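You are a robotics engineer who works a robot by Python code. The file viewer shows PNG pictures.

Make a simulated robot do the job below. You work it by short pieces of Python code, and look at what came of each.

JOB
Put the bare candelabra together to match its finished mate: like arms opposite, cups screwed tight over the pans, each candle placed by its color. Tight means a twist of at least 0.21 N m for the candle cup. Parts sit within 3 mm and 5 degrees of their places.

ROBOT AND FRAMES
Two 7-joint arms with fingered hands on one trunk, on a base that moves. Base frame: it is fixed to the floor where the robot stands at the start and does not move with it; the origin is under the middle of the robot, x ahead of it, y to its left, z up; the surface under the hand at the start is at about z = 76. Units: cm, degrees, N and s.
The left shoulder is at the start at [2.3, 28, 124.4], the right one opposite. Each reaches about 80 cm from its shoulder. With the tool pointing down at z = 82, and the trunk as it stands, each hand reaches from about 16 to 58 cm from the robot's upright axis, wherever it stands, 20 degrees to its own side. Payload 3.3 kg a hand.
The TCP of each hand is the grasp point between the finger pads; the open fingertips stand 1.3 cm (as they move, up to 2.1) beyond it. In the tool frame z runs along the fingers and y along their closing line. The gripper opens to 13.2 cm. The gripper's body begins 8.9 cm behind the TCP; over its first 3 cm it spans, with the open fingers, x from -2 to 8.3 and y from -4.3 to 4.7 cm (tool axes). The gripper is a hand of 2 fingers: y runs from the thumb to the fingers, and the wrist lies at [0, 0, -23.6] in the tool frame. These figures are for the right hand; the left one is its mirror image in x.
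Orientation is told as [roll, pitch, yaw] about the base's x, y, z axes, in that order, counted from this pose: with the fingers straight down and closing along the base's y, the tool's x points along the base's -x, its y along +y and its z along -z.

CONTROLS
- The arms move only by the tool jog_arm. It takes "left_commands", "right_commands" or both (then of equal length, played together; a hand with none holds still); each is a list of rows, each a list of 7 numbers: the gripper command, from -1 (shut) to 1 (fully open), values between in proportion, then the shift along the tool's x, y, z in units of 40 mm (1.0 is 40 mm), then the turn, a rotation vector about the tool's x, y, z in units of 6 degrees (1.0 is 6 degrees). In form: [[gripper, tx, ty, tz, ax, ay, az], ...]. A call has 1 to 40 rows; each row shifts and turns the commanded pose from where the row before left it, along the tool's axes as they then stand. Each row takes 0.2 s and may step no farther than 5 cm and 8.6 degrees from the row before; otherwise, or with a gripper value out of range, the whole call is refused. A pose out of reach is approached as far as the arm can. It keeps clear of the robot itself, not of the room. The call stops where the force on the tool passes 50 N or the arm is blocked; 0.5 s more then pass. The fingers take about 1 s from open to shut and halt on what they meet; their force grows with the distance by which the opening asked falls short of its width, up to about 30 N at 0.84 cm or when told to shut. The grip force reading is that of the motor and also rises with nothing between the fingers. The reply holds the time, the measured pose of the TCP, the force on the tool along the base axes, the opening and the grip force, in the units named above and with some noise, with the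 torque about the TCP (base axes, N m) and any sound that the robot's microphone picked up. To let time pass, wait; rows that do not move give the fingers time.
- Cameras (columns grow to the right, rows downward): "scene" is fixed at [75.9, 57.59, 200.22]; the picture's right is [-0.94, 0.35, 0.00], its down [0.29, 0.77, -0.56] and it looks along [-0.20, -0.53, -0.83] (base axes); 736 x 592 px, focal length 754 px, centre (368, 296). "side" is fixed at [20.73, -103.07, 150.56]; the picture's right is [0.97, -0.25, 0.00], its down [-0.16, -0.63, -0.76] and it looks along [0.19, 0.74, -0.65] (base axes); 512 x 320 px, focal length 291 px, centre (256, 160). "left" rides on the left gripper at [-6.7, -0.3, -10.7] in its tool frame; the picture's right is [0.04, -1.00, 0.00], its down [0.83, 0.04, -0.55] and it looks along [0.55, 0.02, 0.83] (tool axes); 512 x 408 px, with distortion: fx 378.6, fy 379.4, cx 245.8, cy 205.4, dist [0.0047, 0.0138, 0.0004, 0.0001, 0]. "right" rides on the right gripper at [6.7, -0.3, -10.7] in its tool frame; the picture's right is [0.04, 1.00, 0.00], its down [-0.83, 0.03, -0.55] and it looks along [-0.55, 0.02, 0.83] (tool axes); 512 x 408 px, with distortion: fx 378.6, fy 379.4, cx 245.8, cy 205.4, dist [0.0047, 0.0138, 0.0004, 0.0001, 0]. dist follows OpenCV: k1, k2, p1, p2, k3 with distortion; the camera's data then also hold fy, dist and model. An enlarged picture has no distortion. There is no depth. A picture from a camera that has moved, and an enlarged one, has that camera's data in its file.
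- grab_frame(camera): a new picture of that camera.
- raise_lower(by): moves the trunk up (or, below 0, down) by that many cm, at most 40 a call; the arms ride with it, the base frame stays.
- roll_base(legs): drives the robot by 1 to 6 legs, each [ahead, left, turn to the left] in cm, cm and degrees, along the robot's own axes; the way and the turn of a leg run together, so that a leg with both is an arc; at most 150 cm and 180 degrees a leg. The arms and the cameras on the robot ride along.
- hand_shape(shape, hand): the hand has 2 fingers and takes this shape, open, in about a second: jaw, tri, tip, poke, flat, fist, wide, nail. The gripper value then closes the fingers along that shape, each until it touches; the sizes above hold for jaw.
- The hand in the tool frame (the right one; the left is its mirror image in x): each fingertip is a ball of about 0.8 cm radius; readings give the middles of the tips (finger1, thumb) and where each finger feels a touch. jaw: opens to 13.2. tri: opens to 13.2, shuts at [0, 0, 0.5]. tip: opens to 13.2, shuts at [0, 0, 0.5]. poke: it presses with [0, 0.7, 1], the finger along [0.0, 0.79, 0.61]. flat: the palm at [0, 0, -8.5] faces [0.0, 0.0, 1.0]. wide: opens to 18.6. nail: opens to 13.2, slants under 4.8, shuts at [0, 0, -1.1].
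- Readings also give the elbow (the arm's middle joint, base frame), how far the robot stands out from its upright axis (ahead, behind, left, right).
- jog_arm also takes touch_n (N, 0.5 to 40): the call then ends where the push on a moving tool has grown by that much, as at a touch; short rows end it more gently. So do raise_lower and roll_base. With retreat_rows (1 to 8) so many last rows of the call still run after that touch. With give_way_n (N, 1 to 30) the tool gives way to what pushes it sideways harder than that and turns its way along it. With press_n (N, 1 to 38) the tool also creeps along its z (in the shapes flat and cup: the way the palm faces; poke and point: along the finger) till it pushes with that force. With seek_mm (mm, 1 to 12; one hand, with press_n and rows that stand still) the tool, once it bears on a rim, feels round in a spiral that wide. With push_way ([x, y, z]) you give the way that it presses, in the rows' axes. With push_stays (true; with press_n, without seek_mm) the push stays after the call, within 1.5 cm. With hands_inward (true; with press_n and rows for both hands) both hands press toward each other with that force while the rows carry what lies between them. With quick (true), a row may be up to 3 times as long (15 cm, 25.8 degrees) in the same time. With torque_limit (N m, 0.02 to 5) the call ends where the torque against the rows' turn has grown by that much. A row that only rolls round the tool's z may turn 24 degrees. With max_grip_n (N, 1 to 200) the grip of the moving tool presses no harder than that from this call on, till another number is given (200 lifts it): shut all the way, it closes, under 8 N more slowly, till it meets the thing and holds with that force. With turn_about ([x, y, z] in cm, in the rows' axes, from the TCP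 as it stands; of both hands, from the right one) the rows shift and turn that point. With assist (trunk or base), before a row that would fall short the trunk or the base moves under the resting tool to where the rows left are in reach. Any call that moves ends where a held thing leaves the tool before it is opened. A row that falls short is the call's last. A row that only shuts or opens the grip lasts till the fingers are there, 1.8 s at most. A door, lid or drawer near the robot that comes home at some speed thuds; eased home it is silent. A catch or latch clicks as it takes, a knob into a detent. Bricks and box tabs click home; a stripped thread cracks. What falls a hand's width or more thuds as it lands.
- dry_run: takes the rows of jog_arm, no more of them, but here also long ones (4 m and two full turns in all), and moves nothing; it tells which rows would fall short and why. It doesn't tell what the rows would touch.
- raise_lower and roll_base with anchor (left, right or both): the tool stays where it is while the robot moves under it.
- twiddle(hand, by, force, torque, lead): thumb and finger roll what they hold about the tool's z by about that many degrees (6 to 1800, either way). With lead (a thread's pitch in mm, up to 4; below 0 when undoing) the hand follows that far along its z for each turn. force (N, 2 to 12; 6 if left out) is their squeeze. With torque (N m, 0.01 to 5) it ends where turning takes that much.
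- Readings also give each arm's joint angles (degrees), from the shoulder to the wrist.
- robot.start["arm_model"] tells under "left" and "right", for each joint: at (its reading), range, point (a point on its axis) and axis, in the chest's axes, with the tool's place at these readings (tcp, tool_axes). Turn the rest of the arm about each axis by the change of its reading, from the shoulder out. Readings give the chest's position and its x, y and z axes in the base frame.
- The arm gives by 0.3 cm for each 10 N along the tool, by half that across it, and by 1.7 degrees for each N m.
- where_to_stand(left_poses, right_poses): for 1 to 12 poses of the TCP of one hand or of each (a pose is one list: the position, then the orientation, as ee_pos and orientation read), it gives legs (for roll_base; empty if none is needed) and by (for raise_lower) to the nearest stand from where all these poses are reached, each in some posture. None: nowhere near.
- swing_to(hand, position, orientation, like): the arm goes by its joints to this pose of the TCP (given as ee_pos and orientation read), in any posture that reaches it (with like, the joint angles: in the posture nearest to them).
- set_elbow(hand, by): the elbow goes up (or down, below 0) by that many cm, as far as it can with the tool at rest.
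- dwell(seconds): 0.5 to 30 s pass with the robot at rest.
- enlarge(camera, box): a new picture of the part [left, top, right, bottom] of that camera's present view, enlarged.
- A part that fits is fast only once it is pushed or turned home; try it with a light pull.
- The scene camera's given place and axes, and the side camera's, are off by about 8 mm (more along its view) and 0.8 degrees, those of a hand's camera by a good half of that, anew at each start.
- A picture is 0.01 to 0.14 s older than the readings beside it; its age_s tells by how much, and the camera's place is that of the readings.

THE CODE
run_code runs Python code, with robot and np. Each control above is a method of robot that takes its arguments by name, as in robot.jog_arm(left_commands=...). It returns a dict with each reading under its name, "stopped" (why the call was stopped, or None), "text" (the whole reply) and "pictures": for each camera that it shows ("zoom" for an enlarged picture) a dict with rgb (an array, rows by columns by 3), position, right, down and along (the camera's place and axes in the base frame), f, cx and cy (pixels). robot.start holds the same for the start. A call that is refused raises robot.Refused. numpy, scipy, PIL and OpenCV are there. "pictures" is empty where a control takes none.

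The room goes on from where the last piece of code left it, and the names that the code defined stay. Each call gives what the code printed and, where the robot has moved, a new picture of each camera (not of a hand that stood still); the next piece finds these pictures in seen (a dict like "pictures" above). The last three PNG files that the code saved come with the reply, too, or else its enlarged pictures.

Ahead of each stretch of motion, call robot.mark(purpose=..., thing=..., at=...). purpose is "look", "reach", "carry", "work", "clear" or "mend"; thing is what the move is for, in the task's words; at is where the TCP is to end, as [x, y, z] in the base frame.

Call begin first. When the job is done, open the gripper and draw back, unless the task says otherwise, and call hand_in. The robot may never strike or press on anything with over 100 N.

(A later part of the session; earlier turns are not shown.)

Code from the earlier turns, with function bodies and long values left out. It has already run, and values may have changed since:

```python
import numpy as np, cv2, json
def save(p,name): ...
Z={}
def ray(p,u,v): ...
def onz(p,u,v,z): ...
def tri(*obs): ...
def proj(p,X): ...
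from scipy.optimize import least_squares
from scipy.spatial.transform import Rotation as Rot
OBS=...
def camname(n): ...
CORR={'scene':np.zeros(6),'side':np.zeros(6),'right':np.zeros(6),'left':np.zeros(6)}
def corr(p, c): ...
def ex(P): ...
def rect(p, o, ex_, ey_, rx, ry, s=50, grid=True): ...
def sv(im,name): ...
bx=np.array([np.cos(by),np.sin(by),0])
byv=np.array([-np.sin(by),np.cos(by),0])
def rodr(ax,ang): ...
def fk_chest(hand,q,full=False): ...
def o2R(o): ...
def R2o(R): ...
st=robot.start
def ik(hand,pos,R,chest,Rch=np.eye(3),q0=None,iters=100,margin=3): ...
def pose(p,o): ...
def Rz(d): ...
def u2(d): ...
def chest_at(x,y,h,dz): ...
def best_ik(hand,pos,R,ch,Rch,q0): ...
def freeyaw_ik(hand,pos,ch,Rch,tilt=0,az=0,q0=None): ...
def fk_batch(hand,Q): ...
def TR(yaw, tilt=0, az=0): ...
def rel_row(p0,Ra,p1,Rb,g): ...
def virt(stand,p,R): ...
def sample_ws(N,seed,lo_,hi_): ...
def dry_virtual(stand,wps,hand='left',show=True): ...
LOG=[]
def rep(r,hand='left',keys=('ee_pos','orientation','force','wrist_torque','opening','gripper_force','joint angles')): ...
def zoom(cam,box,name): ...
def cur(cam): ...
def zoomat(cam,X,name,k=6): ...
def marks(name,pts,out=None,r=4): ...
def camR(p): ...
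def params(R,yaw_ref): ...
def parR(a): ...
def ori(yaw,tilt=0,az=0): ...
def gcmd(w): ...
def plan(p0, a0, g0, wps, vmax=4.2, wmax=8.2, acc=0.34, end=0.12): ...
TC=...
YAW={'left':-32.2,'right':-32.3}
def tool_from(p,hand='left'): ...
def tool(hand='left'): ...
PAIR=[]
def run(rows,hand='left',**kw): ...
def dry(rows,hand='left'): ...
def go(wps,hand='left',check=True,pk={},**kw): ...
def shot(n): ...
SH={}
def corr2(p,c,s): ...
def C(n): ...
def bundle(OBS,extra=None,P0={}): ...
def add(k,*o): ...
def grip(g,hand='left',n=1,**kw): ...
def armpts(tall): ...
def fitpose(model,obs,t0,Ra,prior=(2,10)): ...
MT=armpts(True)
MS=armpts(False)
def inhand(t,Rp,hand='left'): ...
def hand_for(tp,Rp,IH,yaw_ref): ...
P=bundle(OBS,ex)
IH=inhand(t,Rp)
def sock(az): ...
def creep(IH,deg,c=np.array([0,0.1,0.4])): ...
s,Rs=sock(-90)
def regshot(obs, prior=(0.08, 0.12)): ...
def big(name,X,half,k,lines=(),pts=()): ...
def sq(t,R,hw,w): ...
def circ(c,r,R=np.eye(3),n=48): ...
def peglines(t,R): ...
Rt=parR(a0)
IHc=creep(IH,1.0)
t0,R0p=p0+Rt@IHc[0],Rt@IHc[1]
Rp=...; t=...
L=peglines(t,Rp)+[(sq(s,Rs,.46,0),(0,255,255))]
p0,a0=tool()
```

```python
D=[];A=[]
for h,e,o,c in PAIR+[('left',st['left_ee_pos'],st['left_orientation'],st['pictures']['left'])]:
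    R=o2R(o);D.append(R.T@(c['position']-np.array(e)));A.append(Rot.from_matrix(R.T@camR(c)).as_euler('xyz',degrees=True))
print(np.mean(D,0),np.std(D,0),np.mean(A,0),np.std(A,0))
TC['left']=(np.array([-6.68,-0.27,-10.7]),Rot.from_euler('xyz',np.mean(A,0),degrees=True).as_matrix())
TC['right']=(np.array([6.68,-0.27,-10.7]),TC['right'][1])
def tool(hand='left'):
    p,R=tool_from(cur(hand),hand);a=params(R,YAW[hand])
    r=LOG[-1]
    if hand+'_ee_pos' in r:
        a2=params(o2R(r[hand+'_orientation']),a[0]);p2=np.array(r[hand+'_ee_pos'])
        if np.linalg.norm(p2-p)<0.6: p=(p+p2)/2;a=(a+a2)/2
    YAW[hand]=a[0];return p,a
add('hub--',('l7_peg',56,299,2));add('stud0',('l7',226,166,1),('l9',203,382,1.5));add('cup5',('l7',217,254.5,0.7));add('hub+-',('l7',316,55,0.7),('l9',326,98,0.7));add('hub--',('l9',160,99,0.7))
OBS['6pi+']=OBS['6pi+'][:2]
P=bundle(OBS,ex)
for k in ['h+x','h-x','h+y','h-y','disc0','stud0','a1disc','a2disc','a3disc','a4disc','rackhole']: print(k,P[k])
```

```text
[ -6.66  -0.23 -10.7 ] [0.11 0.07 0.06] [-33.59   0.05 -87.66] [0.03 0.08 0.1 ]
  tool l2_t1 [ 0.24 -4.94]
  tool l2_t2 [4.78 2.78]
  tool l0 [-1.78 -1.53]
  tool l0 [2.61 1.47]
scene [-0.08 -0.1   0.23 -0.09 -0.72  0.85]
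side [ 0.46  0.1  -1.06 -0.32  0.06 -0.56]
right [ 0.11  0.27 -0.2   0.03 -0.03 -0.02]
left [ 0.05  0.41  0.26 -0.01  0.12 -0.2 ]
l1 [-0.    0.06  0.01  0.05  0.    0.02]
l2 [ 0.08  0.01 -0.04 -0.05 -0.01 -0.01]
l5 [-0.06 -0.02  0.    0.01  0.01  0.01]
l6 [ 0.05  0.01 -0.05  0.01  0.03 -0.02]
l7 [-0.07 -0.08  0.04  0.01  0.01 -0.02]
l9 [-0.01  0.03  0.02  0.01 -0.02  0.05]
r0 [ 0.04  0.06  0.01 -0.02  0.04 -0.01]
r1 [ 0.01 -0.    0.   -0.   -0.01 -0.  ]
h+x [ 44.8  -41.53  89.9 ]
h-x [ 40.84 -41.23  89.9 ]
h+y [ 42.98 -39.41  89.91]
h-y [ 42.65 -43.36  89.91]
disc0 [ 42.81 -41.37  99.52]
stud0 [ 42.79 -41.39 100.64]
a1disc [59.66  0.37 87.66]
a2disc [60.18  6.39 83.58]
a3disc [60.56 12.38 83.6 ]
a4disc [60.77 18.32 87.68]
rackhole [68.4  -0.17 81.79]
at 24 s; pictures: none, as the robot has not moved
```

```python
HUB=np.mean([P[k] for k in ['h+x','h-x','h+y','h-y']],0)
def armgrip(k,a,u=3.35,w=1.83):
    c=P['rackhole']+6.0*(k-1)*byv-u*bx+[0,0,w]
    return c-parR(a)@np.array([0,0.03,0.38])
robot.mark(purpose='clear',thing='first tall arm',at=[45,-45.5,102])
r=grip(gcmd(2.6))
a2=ori(-3.57,8,-3.57);g2=armgrip(2,a2);print(g2)
p0,a0=tool()
wps=[(p0+[0.1,-0.3,3.5],a0+[0,2,0],gcmd(3.0)),(p0+[4,-0.3,9],a0+[-6,6,0]),((56,-31,102),ori(50)),((63,-9,95),np.r_[5,a2[1:]*.8]),(g2+[-0.4,-0.3,5.0],a2),(g2,a2,gcmd(2.8))]
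robot.mark(purpose='reach',thing='first short arm',at=g2.tolist())
r=go(wps)
if r:
    Z['l10']=cur('left');zoom('left',[160,110,330,245],'l10_a')
```

```text
t 24.6 stopped None ee_pos=[42.54, -45.76, 92.87] orientation=[1.7, 12.1, 86.4] force=[0.8, 0.8, 0.0] wrist_torque=[0.02, -0.04, 0.02] opening=2.75 gripper_force=0.0 joint angles=[98.3, 17.7, -104.7, 101.0, -64.6, 1.4, 22.1]
    left_mean force [-0.29, -0.41, 0.48]
    right_mean force [0.02, 0.03, -0.03]
    left joints allow a turn about the tool's z of [210.0, -150.0]
[65.38  6.   84.  ]
t 30.0 stopped None ee_pos=[65.63, 5.94, 83.75] orientation=[0.0, -8.3, -3.7] force=[-0.7, -0.3, 0.6] wrist_torque=[0.0, 0.0, -0.02] opening=2.84 gripper_force=0.1 joint angles=[100.1, 78.1, -132.9, 71.7, -50.4, 8.2, -153.8]
    left joints allow a turn about the tool's z of [20.0, -330.0]
   rows 22 tool [65.64  5.93 83.7 ] [-3.68 -0.5  -8.23] miss [ 0.26 -0.06 -0.29] [-0.11  0.   -0.25]
at 30 s; pictures: scene, left, side, l10_a.png
```

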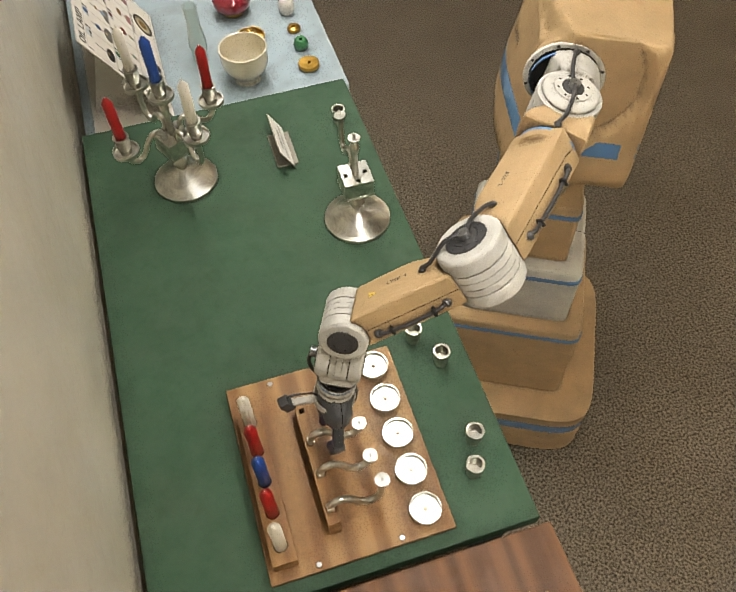

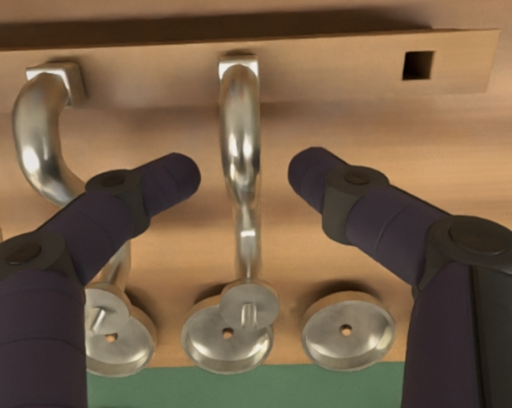

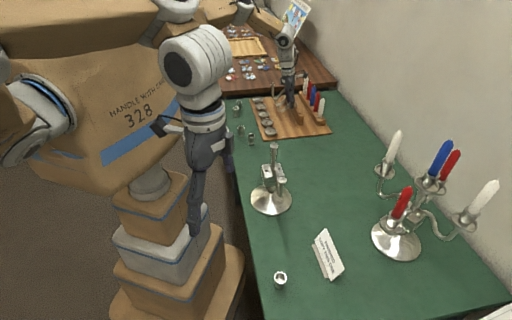

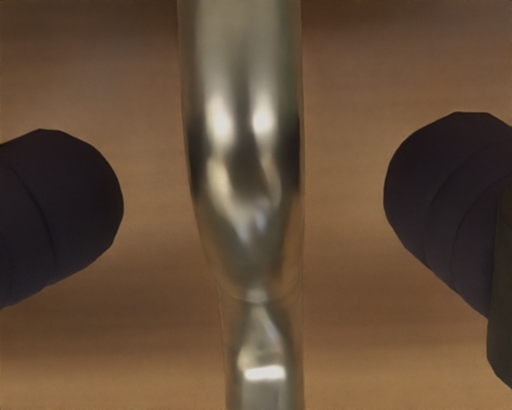

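```python
zoom('left',[375,30,461,98],'l10_h');zoom('left',[190,270,370,380],'l10_p');zoom('left',[195,30,281,98],'l10_c')
sv(np.hstack([Z[k]['rgb'] for k in ['l10_h','l10_p']]).astype(np.uint8),'cmp')
zoomat('side',[43,-46,94],'d10',6);zoomat('scene',[43,-46,94],'s10',6)
```

```text
at 30 s; pictures: cmp.png, d10.png, s10.png
```

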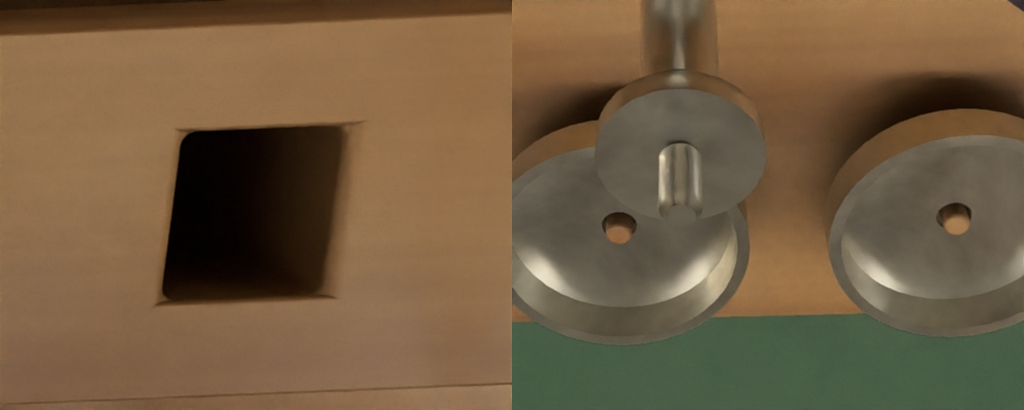

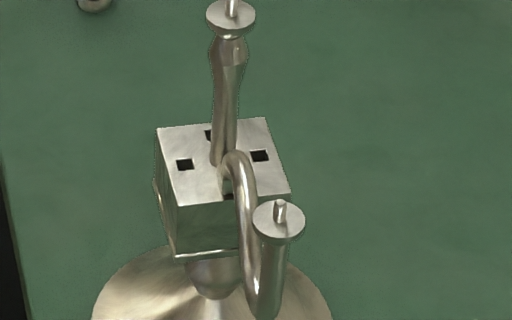

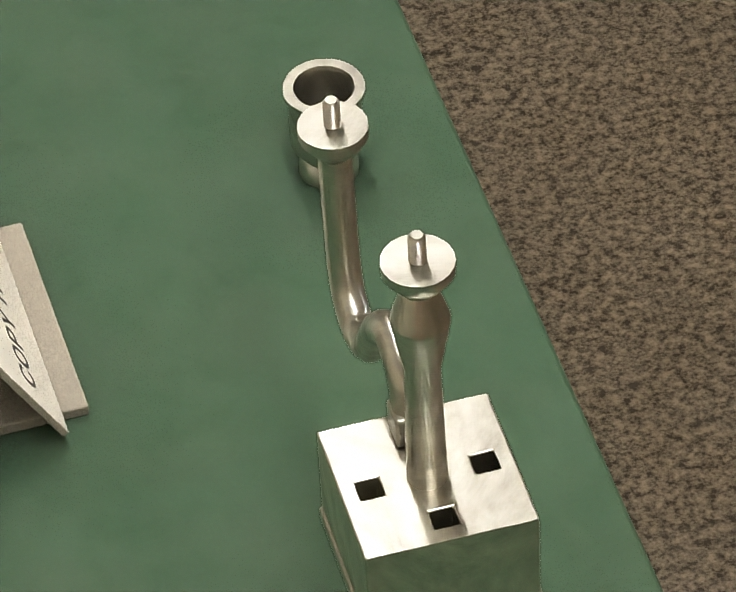

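```python
print('arm -y disc',tri((C('s10'),333,126),(C('d10'),279,219)),'tip',tri((C('s10'),330.5,100),(C('d10'),280,202)))
regshot([(P['rackhole'],'l10_h',257,212,4),(P['a2tip'],'l10_p',168,214,3),(P['a2disc'],'l10_p',168,154,3),(P['pan1'],'l10_p',444,222,4),(P['pan2'],'l10_p',108,231,4)])
def toolreg(n):
    h=camname(n);p,R=tool_from(corr2(Z[n],np.zeros(6),SH[shot(n)]),h);return p,params(R,YAW[h])
def gorel(d,da=(0,0,0),g=None,hand='left',**kw):
    p0,a0=tool(hand);return go([(p0+np.asarray(d,float),a0+np.asarray(da,float),g)],hand,**kw)
pr,ar=toolreg('l10_h');print(pr,ar,g2-pr)
```

```text
arm -y disc (array([ 42.01, -51.94,  95.93]), [0.01, 0.01]) tip (array([ 42.  , -51.97,  97.04]), [0.02, 0.02])
  shot l10 [-0.17 -0.24  0.26 -2.56  1.11  3.77] res [-14.5   9.2 -16.   -5.5 -17.6  -3.4  62.2  -5.1  66.1  -6.9]
[65.48  5.7  83.92] [ 0.29 -2.49 -7.17] [-0.11  0.3   0.08]
at 30 s; pictures: none, as the robot has not moved
```

```python
regshot([(P['rackhole'],'l10_h',257,212,4),(P['a2tip'],'l10_p',168,214,3),(P['a2disc'],'l10_p',168,154,3),(P['pan2'],'l10_p',444,222,4),(P['pan3'],'l10_p',108,231,4)])
pr,ar=toolreg('l10_h');print(pr,ar,g2-pr)
```

```text
shot l10 [-0.03  0.06  0.16 -0.01 -0.06 -0.06] res [ 0.7 -0.1  0.1  0.1 -1.4  2.  -0.3 -1.4 -0.3 -1.1]
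[65.62  5.98 83.81] [-3.73 -0.48 -8.25] [-0.24  0.01  0.18]
at 30 s; pictures: none, as the robot has not moved
```

```python
r=gorel([-0.24,0.03,0.2],g=gcmd(1.8),check=False)
r=grip(-1);print(r['left_fingertips'])
robot.mark(purpose='carry',thing='first short arm',at=[37.5,-41,92.2])
r=gorel([0,0,4.6],pk=dict(vmax=1.6),check=False)
Z['l11']=cur('left')
zoom('left',[198,10,284,78],'l11_col');zoom('left',[205,270,291,338],'l11_stud')
sv(np.hstack([Z['l11_col']['rgb'],Z['l11_stud']['rgb']]).astype(np.uint8),'cmp')
zoomat('side',[65,6,87],'d11',6);zoomat('scene',[65,6,87],'s11',6)
```

```text
t 30.7 stopped None ee_pos=[65.3, 5.95, 83.95] orientation=[0.0, -8.3, -3.7] force=[-1.1, -0.4, 0.3] wrist_torque=[0.02, 0.05, 0.0] opening=1.85 gripper_force=0.1 joint angles=[96.3, 79.7, -125.8, 72.4, -53.2, 6.3, -155.4]
    left joints allow a turn about the tool's z of [20.0, -330.0]
   rows 1 tool [65.29  5.93 84.01] [-3.65 -0.48 -8.3 ] miss [-0.11 -0.04  0.11] [ 0.03  0.02 -0.07]
t 31.6 stopped None ee_pos=[65.41, 6.0, 83.98] orientation=[0.0, -8.2, -3.7] force=[-1.3, -0.4, 0.0] wrist_torque=[0.0, 0.01, 0.05] opening=1.25 gripper_force=29.7 joint angles=[96.1, 79.5, -125.9, 72.2, -53.1, 6.4, -155.4]
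    left_mean force [-0.35, -0.06, 0.09]
    left_touch [[-0.1, 0.54, 0.38], [-0.12, -0.62, 0.38]]
    right_mean force [-0.14, 0.0, -0.19]
    left joints allow a turn about the tool's z of [20.0, -330.0]
[[-0.03, 1.05, 0.28], [-0.03, -1.1, 0.28]]
t 33.2 stopped None ee_pos=[65.54, 5.95, 88.69] orientation=[0.0, -8.4, -3.7] force=[-0.1, -1.2, -1.6] wrist_torque=[0.05, 0.01, 0.01] opening=1.21 gripper_force=30.3 joint angles=[104.9, 83.1, -121.3, 74.8, -65.7, 3.0, -158.7]
    left_touch [[-0.11, 0.58, 0.47], [-0.1, -0.61, 0.4]]
    left joints allow a turn about the tool's z of [10.0, -330.0]
   rows 6 tool [65.41  5.94 88.66] [-3.68 -0.51 -8.33] miss [ 0.03 -0.06  0.05] [ 0.01  0.02 -0.11]
at 33 s; pictures: scene, left, side, cmp.png, d11.png, s11.png
```

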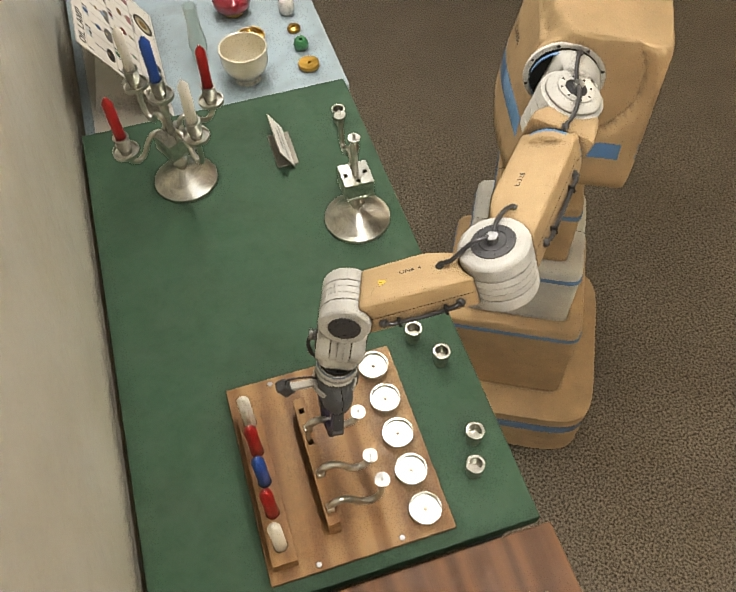

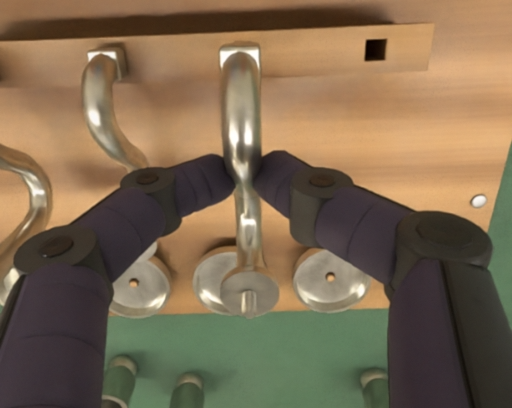

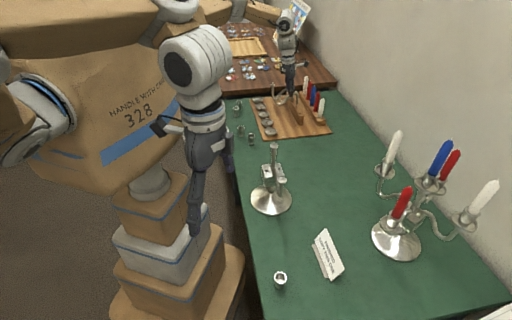

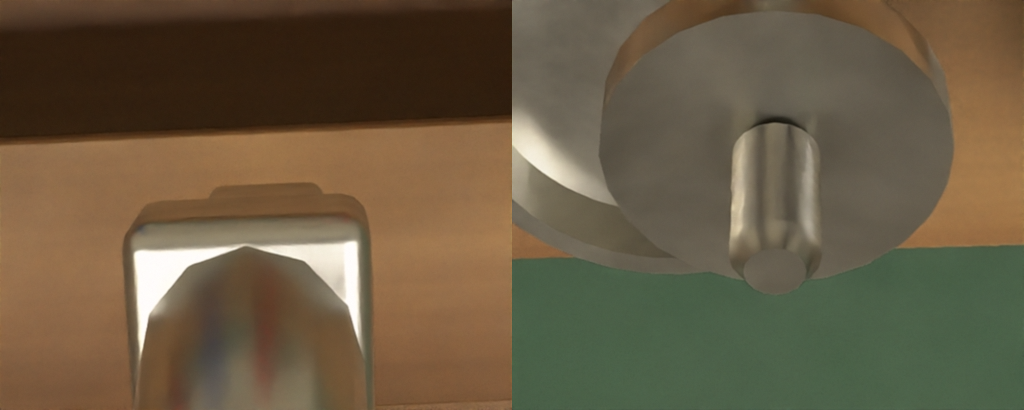

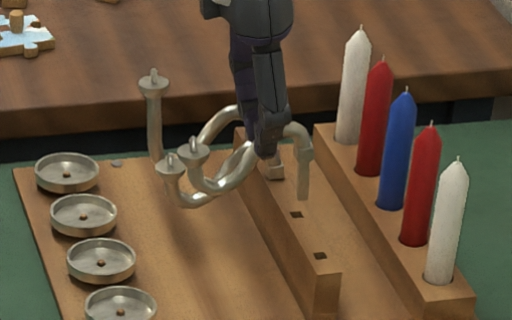

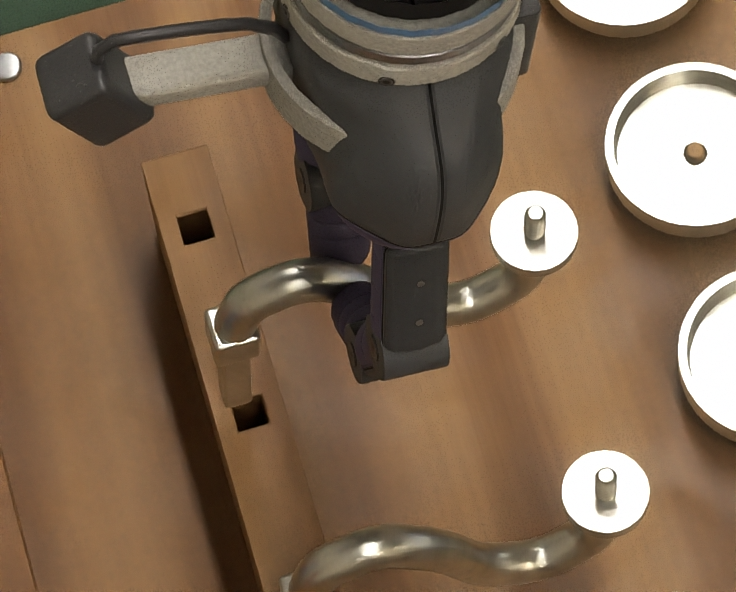

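```python
for M in (MT,MS):
    for k in M:
        if k[0]=='p': M[k][2]=-3.3
PEG=3.3
def peglines(t,R):
    L=[(sq(t,R,0.39,-PEG),(255,0,0)),(sq(t,R,0.6,0),(255,0,0))]
    for a,b in [(-1,-1),(1,-1),(1,1),(-1,1)]: L.append(([t+R@np.array([a*.39,b*.39,w]) for w in (-PEG,-2.2)],(255,0,0)))
    return L
regshot([(P['rackhole'],'l11',375.5,49.5,.7),(P['scr1'],'l11',478,201,1),(P['pan2'],'l11',330.5,277,.8),(P['pan4'],'l11',133.5,283.5,.8)])
t,Rp=fitpose(MS,[('pi-','l11_col',210,187),('pi+','l11_col',321,184),('ci-','l11_col',130,239),('ci+','l11_col',361,231),('tip','l11_stud',263,270),('disc','l11_stud',265,147),
  ('pi-','s11',228,407),('po-','s11',253,401),('ci-','s11',218,347),('ci+','s11',209,312),('co-','s11',255,339),('tip','s11',535,211),('disc','s11',534,231),('pi+','d11',308,199),('po+','d11',298,200),('tip','d11',194,137),('disc','d11',193.5,151)],np.array([68.8,5.8,86.4]),Rz(176.4))
def inhand(t,Rp,n=None,hand='left'):
    p,a=toolreg(n) if n else tool(hand);R=parR(a);return R.T@(t-p),R.T@Rp
IH=inhand(t,Rp,'l11');print(IH)
s,Rs=sock(180)
ph,ah=hand_for(s+[0,0,PEG+0.7],Rs,creep(IH,1.0),-4);print(ph,ah)
p0,a0=tool()
wps=[((60,-8,92.5),None),((45,-22,96.5),ah),(ph+[-1.2,6.5,1.2],ah),(ph+[-0.4,1.3,0.5],ah),(ph,ah)]
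rows,Y=plan(p0,a0,-1,wps,vmax=3.6,wmax=7);print(len(rows),dry(rows))
```

```text
shot l11 [ 0.1   0.08  0.03 -0.02 -0.04 -0.1 ] res [-0.   0.1  1.2  0.4 -0.5 -0.3 -1.3 -0.9]
  res [('pi-', 'l11_col', [0.6, 3.7]), ('pi+', 'l11_col', [-0.7, 2.2]), ('ci-', 'l11_col', [2.9, 3.6]), ('ci+', 'l11_col', [-6.2, 2.4]), ('tip', 'l11_stud', [-0.8, 5.2]), ('disc', 'l11_stud', [-1.5, 11.0]), ('pi-', 's11', [-2.5, 1.5]), ('po-', 's11', [-0.9, 0.3]), ('ci-', 's11', [-1.6, 1.6]), ('ci+', 's11', [-3.4, -0.9]), ('co-', 's11', [2.4, -1.4]), ('tip', 's11', [-0.2, 1.3]), ('disc', 's11', [-0.5, -1.3]), ('pi+', 'd11', [-0.4, 1.9]), ('po+', 'd11', [-0.0, 2.3]), ('tip', 'd11', [-0.8, 1.3]), ('disc', 'd11', [-0.3, 0.4])]
  pose [68.82  5.77 86.45] ypr [176.43   3.46   0.71]
(array([-3.08, -0.02,  2.69]), array([[ 1.  , -0.  , -0.08],
       [-0.  , -1.  ,  0.01],
       [-0.08, -0.01, -1.  ]]))
[ 37.55 -40.97  96.33] [-4.63  0.43 -3.92]
20 every row is in reach
at 33 s; pictures: scene, side
```

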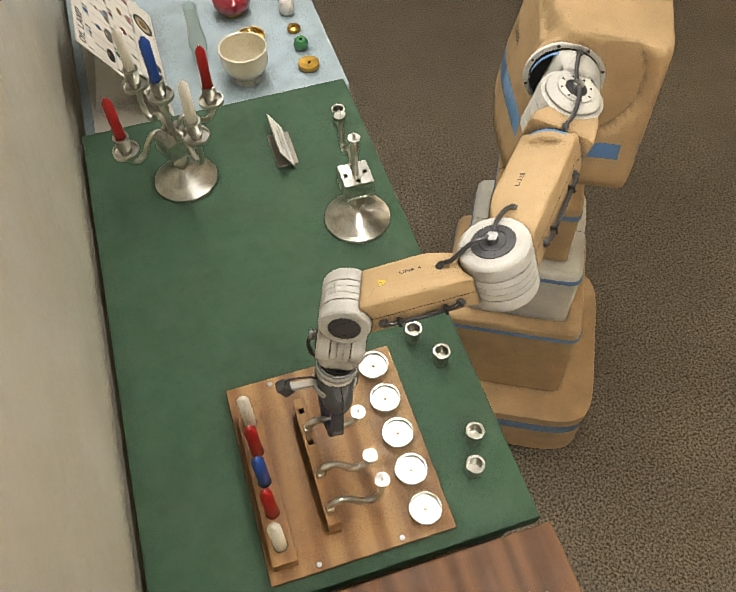

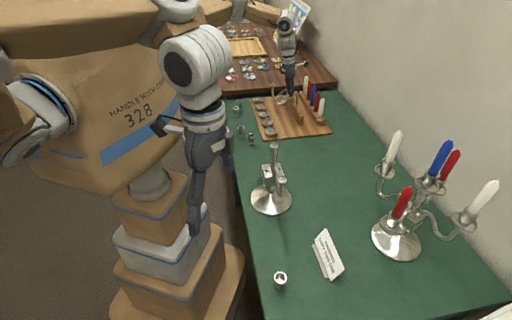

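```python
wps[-1]=(ph+[-0.15,0,0],ah)
r=go(wps,pk=dict(vmax=3.6,wmax=7))
Z['l12']=cur('left')
zoom('left',[198,10,284,78],'l12_col');zoom('left',[205,270,291,338],'l12_stud')
sv(np.hstack([Z['l12_col']['rgb'],Z['l12_stud']['rgb']]).astype(np.uint8),'cmp')
zoomat('side',[38,-41,93],'d12',6);zoomat('scene',[38,-41,93],'s12',6)
```

```text
t 34.8 stopped stopped in row 7 (left hand): the held thing left the tool; the commanded pose is now the measured one ee_pos=[61.26, -5.32, 91.91] orientation=[-0.1, -8.4, -3.6] force=[0.0, 0.8, 0.1] wrist_torque=[0.02, 0.01, -0.02] opening=0.01 gripper_force=19.9 joint angles=[105.7, 79.7, -112.8, 101.3, -75.9, -5.5, -130.4]
    left joints allow a turn about the tool's z of [40.0, -300.0]
    stopped in row 7 (left hand) the held thing left the tool; the commanded pose is now the measured one
   rows 20 tool [61.26 -5.36 91.91] [-3.6  -0.6  -8.41] miss [23.86 35.62 -4.42] [ 1.03 -1.03 -4.49]
at 35 s; pictures: scene, left, side, cmp.png, d12.png, s12.png
```

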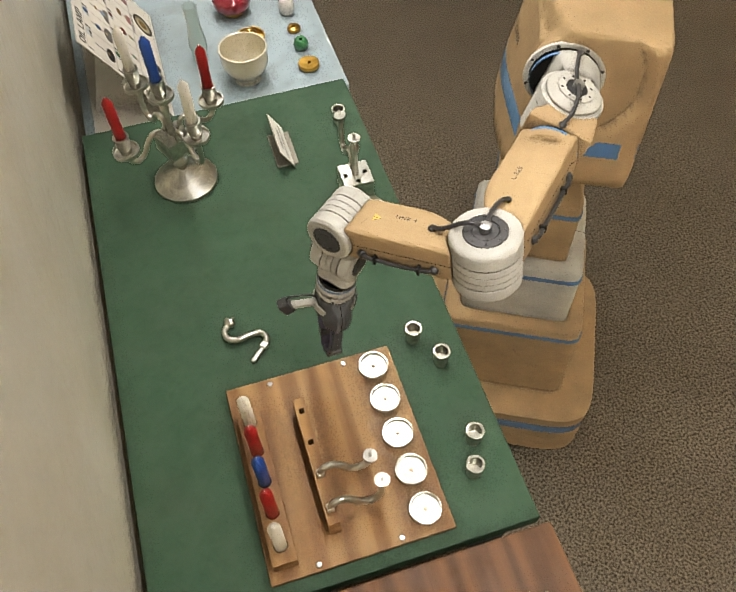

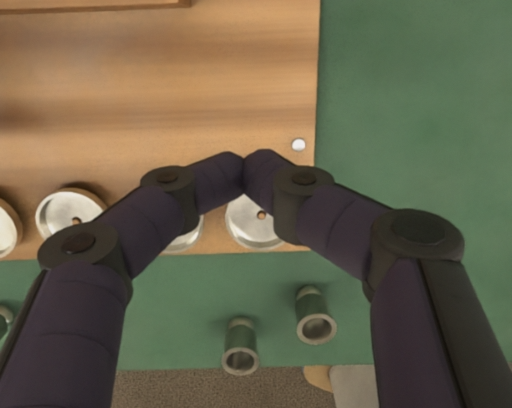

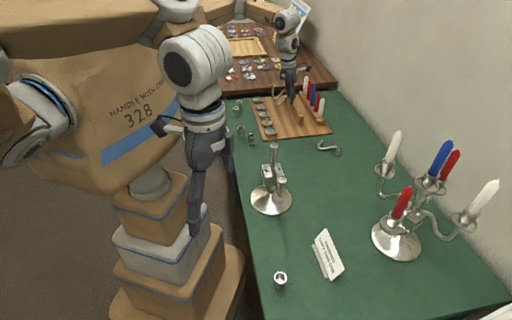

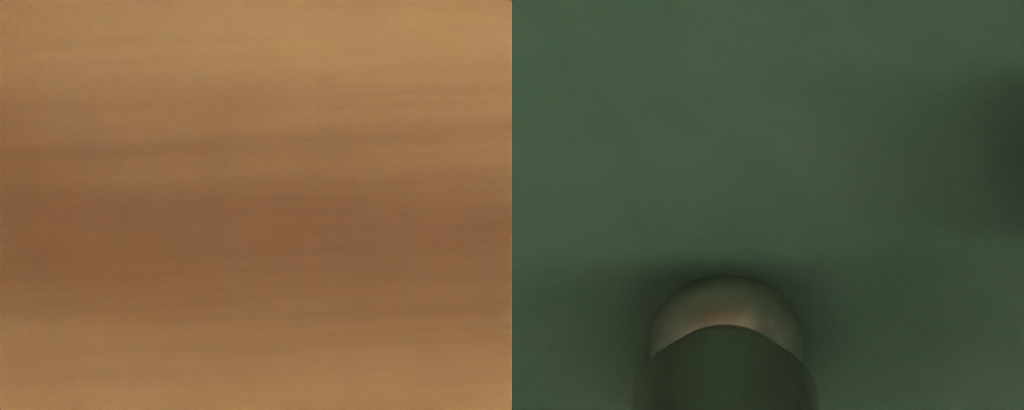

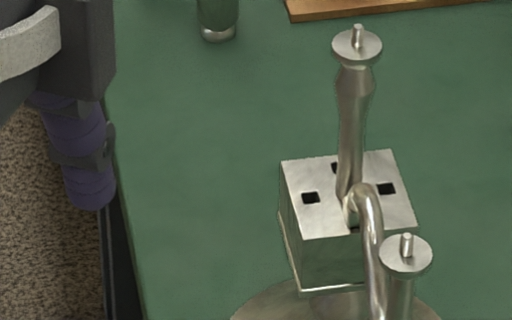

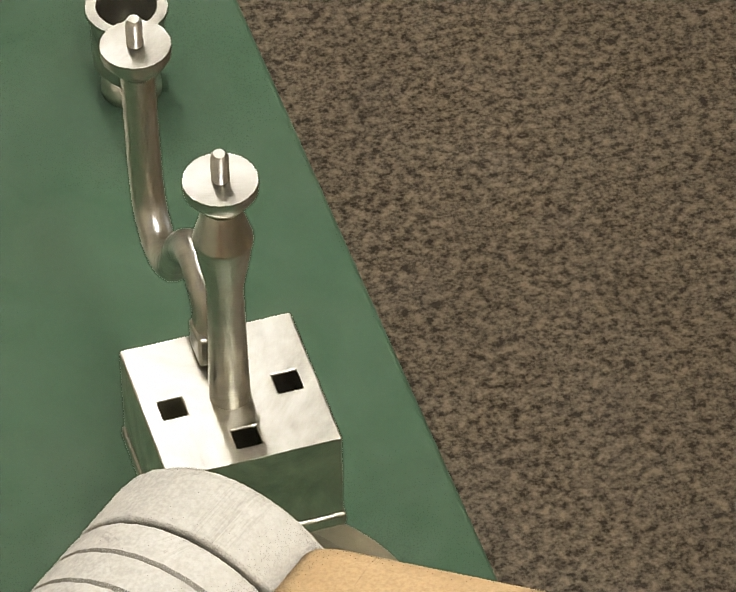

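```python
print(LOG[-1]['text'])
X=onz(C('s0'),246,340,76.8);print(X)
zoomat('scene',X,'s12_a',6);zoomat('side',X,'d12_a',6);zoom('left',[170,125,320,245],'l12_f')
```

```text
t: 34.8
left_ee_pos: [61.26, -5.32, 91.91]
left_orientation: [-0.1, -8.4, -3.6]
left_force: [0.0, 0.8, 0.1]
left_wrist_torque: [0.02, 0.01, -0.02]
left_opening: 0.01
left_gripper_force: 19.9
left_shape: jaw
left_fingertips: [[-0.04, 0.64, 0.51], [-0.04, -0.83, 0.51]]
left_joint angles: [105.7, 79.7, -112.8, 101.3, -75.9, -5.5, -130.4]
left_elbow: [42.78, 9.36, 125.56]
right_ee_pos: [22.77, -69.31, 113.82]
right_orientation: [0.0, 0.0, -32.2]
right_force: [0.7, -0.3, 0.2]
right_wrist_torque: [-0.01, 0.01, -0.01]
right_opening: 13.18
right_gripper_force: 0.1
right_shape: jaw
right_fingertips: [[-0.03, 7.38, 0.51], [-0.04, -7.41, 0.57]]
right_joint angles: [139.7, 25.7, -112.9, 108.2, -76.8, 41.1, 78.4]
right_elbow: [1.7, -76.53, 144.31]
left joints allow a turn about the tool's z of: [40.0, -300.0]
trunk travel left (down, up): [-52.6, 23.4]
robot x, y, heading: [4.35, -32.58, -32.2]
stands out: [40.3, 31.1, 62.6, 44.6]
chest position: [5.15, -32.87, 124.49]
chest axes: [[0.8455, -0.5336, -0.0171], [0.5337, 0.8457, -0.0021], [0.0156, -0.0073, 0.9999]]
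stopped in row 7 (left hand): the held thing left the tool; the commanded pose is now the measured one
[ 73.32 -20.58  76.8 ]
at 35 s; pictures: s12_a.png, d12_a.png, l12_f.png
```

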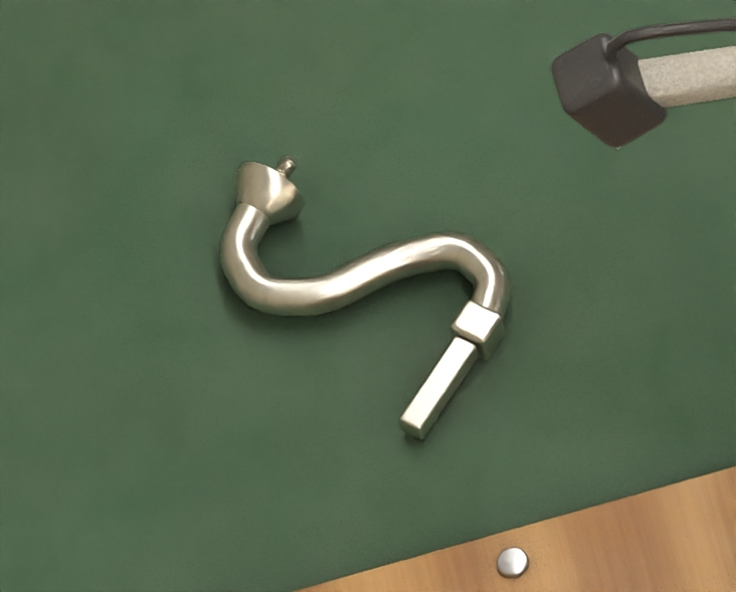

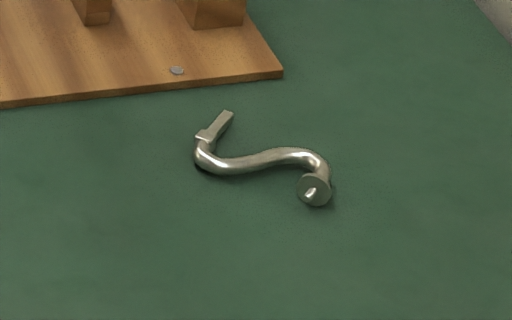

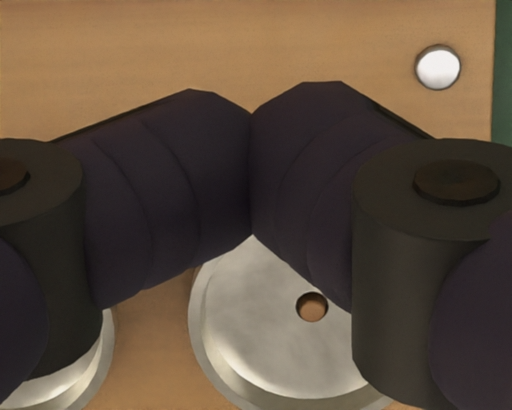

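```python
print(LOG[-2]['left_fingertips'],LOG[-2]['left_touch'])
print('tip',tri((C('s12_a'),289,160),(C('d12_a'),309,195)))
print('pegtip top',tri((C('s12_a'),411,425),(C('d12_a'),229,112)))
print('collar top',tri((C('s12_a'),477,322),(C('d12_a'),204,133)))
uu=u2(-42);ww=u2(-132);Rl=np.stack([uu,np.cross(ww,uu),ww],1)
t,Rp=fitpose(MS,[('tip','s12_a',289,160,2),('tip','d12_a',309,195),('disc','d12_a',314,190),('po+','s12_a',402,420),('pi+','s12_a',421,430),('po+','d12_a',233,113),('pi+','d12_a',224,110),
 ('bo+','s12_a',453,327),('bi+','s12_a',483,342),('co+','s12_a',470,301),('ci+','s12_a',500,316),('co+','d12_a',207,138),('ci+','d12_a',195,134)],np.array([69.5,-17.5,76.7]),Rl,prior=(5,30))
print(Rp);LY=(t,Rp)
sv(rect(C('s12_a'),t,Rp[:,0],Rp[:,2],(-2,11),(-5,5),s=60),'rect1')
sv(rect(C('d12_a'),t,Rp[:,0],Rp[:,2],(-2,11),(-5,5),s=60),'rect2')
```

```text
[[-0.07, 1.03, 0.35], [-0.03, -1.1, 0.28]] [[-0.11, 0.58, 0.47], [-0.1, -0.61, 0.4]]
tip (array([ 74.38, -25.9 ,  77.67]), [0.08, 0.08])
pegtip top (array([ 73.41, -15.42,  77.14]), [0.06, 0.06])
collar top (array([ 70.41, -17.87,  77.63]), [0.01, 0.01])
  res [('tip', 's12_a', [-0.1, -1.6]), ('tip', 'd12_a', [-2.3, 1.1]), ('disc', 'd12_a', [-1.5, -1.6]), ('po+', 's12_a', [-0.9, 0.3]), ('pi+', 's12_a', [1.2, 0.3]), ('po+', 'd12_a', [-1.1, -0.9]), ('pi+', 'd12_a', [-2.1, -1.0]), ('bo+', 's12_a', [-2.7, 1.7]), ('bi+', 's12_a', [-1.2, 1.5]), ('co+', 's12_a', [-0.5, -2.2]), ('ci+', 's12_a', [0.9, -2.5]), ('co+', 'd12_a', [2.2, 2.0]), ('ci+', 'd12_a', [-1.0, 1.1])]
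  pose [ 70.9  -17.56  77.02] ypr [-47.66  -3.05  86.95]
[[ 0.67  0.   -0.74]
 [-0.74  0.08 -0.67]
 [ 0.05  1.    0.05]]
at 35 s; pictures: rect1.png, rect2.png
```

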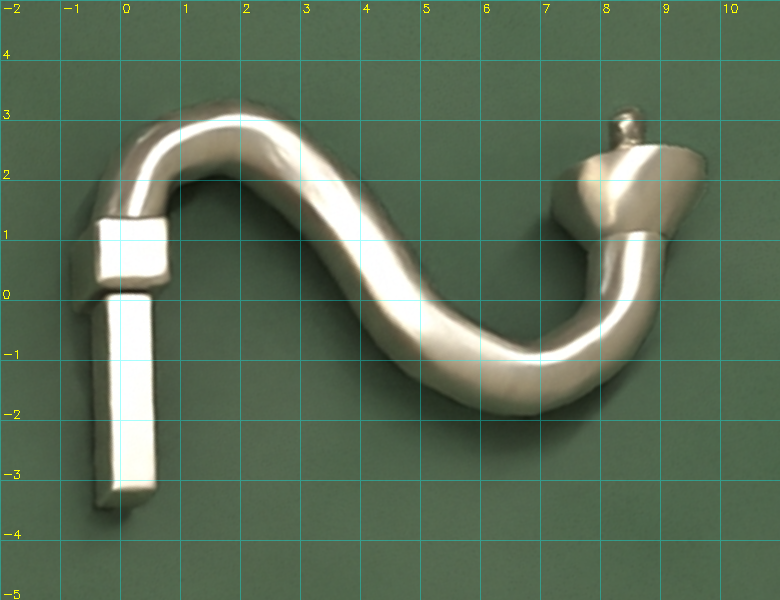

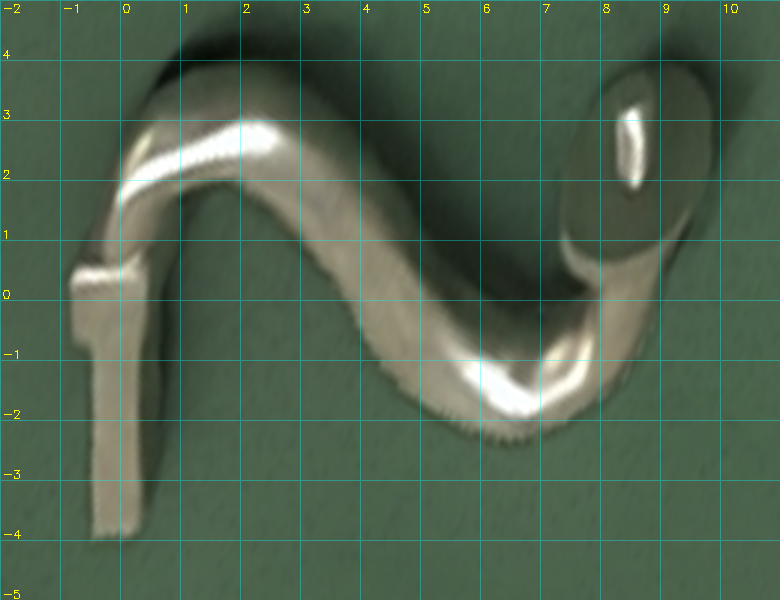

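```python
p6,a6=toolreg('l6');R6=parR(a6)
for nm,a,b in [('f1 distal',(145,179),(423,189)),('f1 mid',(55,247),(458,115)),('th distal',(318,181),(272,215)),('th mid',(438,230),(195,178))]:
    X,e=tri((C('l6'),*a),(C('s6'),*b));print(nm,R6.T@(X-p6),e)
CL=np.array([(0,1.2),(0.3,2.0),(0.9,2.55),(1.8,2.72),(2.7,2.35),(3.5,1.55),(4.1,0.7),(4.7,-0.3),(5.5,-1.0),(6.6,-1.4),(7.5,-1.1),(8.2,-0.3),(8.45,1.0)])
im=rect(C('s12_a'),t,Rp[:,0],Rp[:,2],(2,9),(-4,3),s=100)
cv2.polylines(im,[np.round(np.c_[(CL[:,0]-2)*100,(3-CL[:,1])*100]).astype(np.int32)],False,(255,0,0),1);sv(im,'rect1')
print(t+Rp@[5.05,0,-0.63])
```

```text
f1 distal [-0.78  2.89 -1.03] [0.04, 0.04]
f1 mid [-0.86  4.17 -4.17] [0.03, 0.03]
th distal [-0.93 -2.1  -1.7 ] [0.01, 0.01]
th mid [-0.84 -4.39 -4.04] [0.09, 0.09]
[ 74.76 -20.87  77.25]
at 35 s; pictures: rect1.png
```

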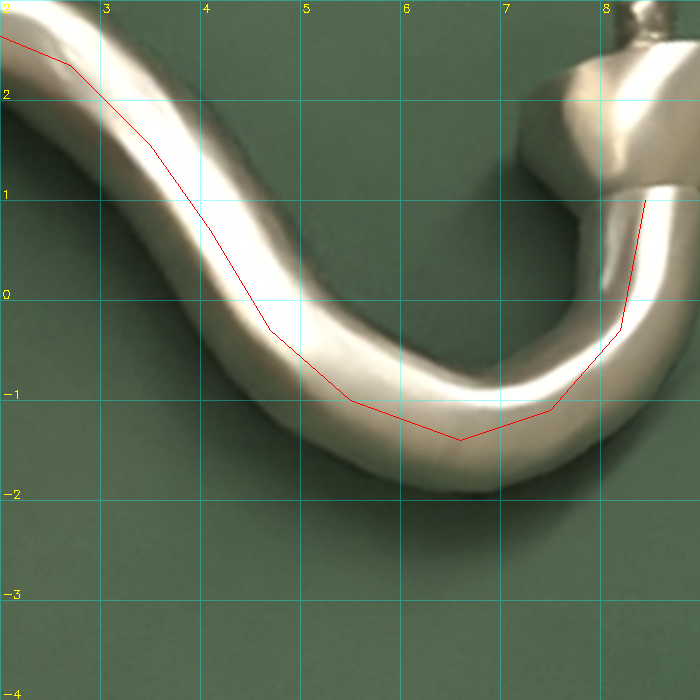

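```python
def dry_from(dstand,poses,hand='left'):
    # poses: (pos,R) in the world, for the base after turning by dh about its axis and shifting by dx,dy
    dx,dy,dh=dstand;b=np.r_[LOG[-1]['robot x, y, heading'][:2],0]
    p0,a0=tool(hand);Ra=parR(a0);rows=[]
    for p,R in poses:
        p1=b+Rz(-dh)@(np.asarray(p,float)-b-[dx,dy,0]);Rb=Rz(-dh)@R
        rows.append(rel_row(p0,Ra,p1,Rb,0));p0,Ra=p1,Rb
    return robot.dry_run(**{hand+'_commands':rows})['text'].split('\n')[0]
tl,Rl=LY
gp=tl+Rl@[5.05,0,-0.63];tt=Rl@[0.72,0,-0.69];yawp=np.degrees(np.arctan2(tt[1],tt[0]));print(gp,yawp)
Rg=parR(ori(yawp));pg=gp+[0,0,0.4]
IH=(Rg.T@(tl-pg),Rg.T@Rl)
s,Rs=sock(0)
ph,ah=hand_for(s+[0,0,PEG+0.7],Rs,IH,0);print(ph,ah,parR(ah))
Rm=parR((ah+ori(yawp))/2)
for dh in [-14,-18,-22]:
    print(dh,dry_from((0,0,dh),[(pg+[0,0,5],Rg),(pg,Rg),(pg+[0,0,6],Rg),((64,-32,92),Rm),(ph+[4,0,2],parR(ah)),(ph,parR(ah)),(ph-[0,0,4],parR(ah)),(ph+[0.5,7,-4],parR(ah))]))
    ch,Rch=chest_at(4.35,-32.6,-32.2+dh,0)
    q,e=ik('left',pg,Rg,ch,Rch,LOG[-1]['left_joint angles']);print('  pick',q,e)
    q,e=ik('left',(64,-32,92),Rm,ch,Rch,q);q,e=ik('left',ph,parR(ah),ch,Rch,q);print('  place',q,e,Rch@fk_chest('left',q,True)[2][3]+ch)
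```

```text
[ 74.76 -20.87  77.25] -3.9573702196698983
[ 49.89 -41.53  93.3 ] [ 36.41 -86.22  11.29] [[-0.72 -0.68 -0.13]
 [ 0.06  0.13 -0.99]
 [ 0.69 -0.72 -0.05]]
-14 every row is in reach
  pick [  72.34   39.96 -131.36   23.02  -48.79   38.49 -134.41] 0.01817757725236917
  place [ 30.84  70.86 -94.2   98.99  40.1   31.28 -77.  ] 0.004208883144938913 [ 49.7   -1.03 113.58]
-18 every row is in reach
  pick [  74.68   52.22 -124.57   37.94  -50.04   27.82 -134.72] 0.015206438593451038
  place [  48.99   70.76 -127.22   98.91   60.76   26.71  -71.67] 0.006406745619353197 [ 52.96  -5.42 115.19]
-22 every row is in reach
  pick [  75.86   61.76 -124.45   47.81  -47.96   23.63 -132.36] 0.008766156366775446
  place [  53.83   70.13 -142.78   98.97   73.96   23.46  -70.07] 0.008761940266453726 [ 54.92  -9.03 115.56]
at 35 s; pictures: scene, side
```

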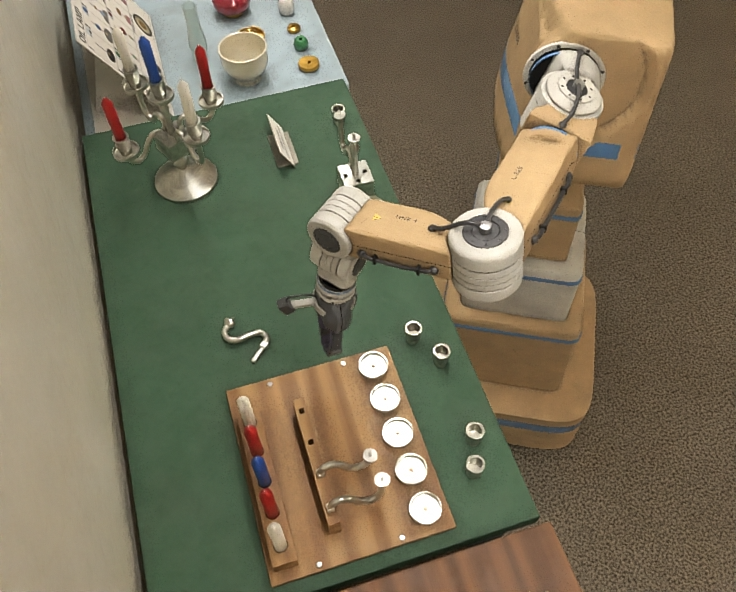

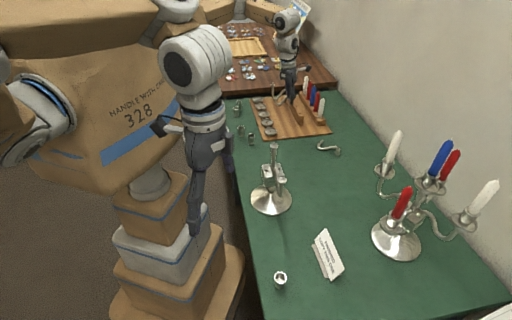

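```python
robot.mark(purpose='mend',thing='fallen short arm',at=pg.tolist())
r=rep(robot.roll_base(legs=[[0,0,-17]]));YAW['left']-=17;YAW['right']-=17
print(r['robot x, y, heading'])
r=go([(pg+[-1.0,-0.2,6.5],ori(yawp),gcmd(2.4)),(pg+[0,0,2.6],ori(yawp),gcmd(2.4))])
Z['l13']=cur('left')
zoom('left',[130,30,370,220],'l13_a')
zoomat('scene',gp+[0,0,1],'s13',6);zoomat('side',gp+[0,0,1],'d13',6)
```

```text
t 36.4 stopped None ee_pos=[66.87, -23.37, 91.94] orientation=[-0.1, -8.5, -20.7] force=[0.9, 0.4, -0.5] wrist_torque=[-0.05, 0.02, 0.0] opening=0.01 gripper_force=30.0 joint angles=[105.7, 79.7, -112.8, 101.2, -75.9, -5.5, -130.6]
[4.33, -33.09, -49.3]
t 38.2 stopped None ee_pos=[74.75, -20.87, 80.3] orientation=[-0.1, 0.1, -3.9] force=[0.6, 0.0, 0.4] wrist_torque=[-0.01, -0.02, 0.03] opening=2.42 gripper_force=0.1 joint angles=[79.8, 54.9, -119.3, 42.4, -57.3, 22.5, -138.7]
    left joints allow a turn about the tool's z of [50.0, -340.0]
   rows 7 tool [ 74.71 -20.79  80.28] [-3.9  -0.05  0.09] miss [-0.05  0.08  0.03] [ 0.06 -0.05  0.09]
at 38 s; pictures: scene, right, left, side, l13_a.png, s13.png, d13.png
```

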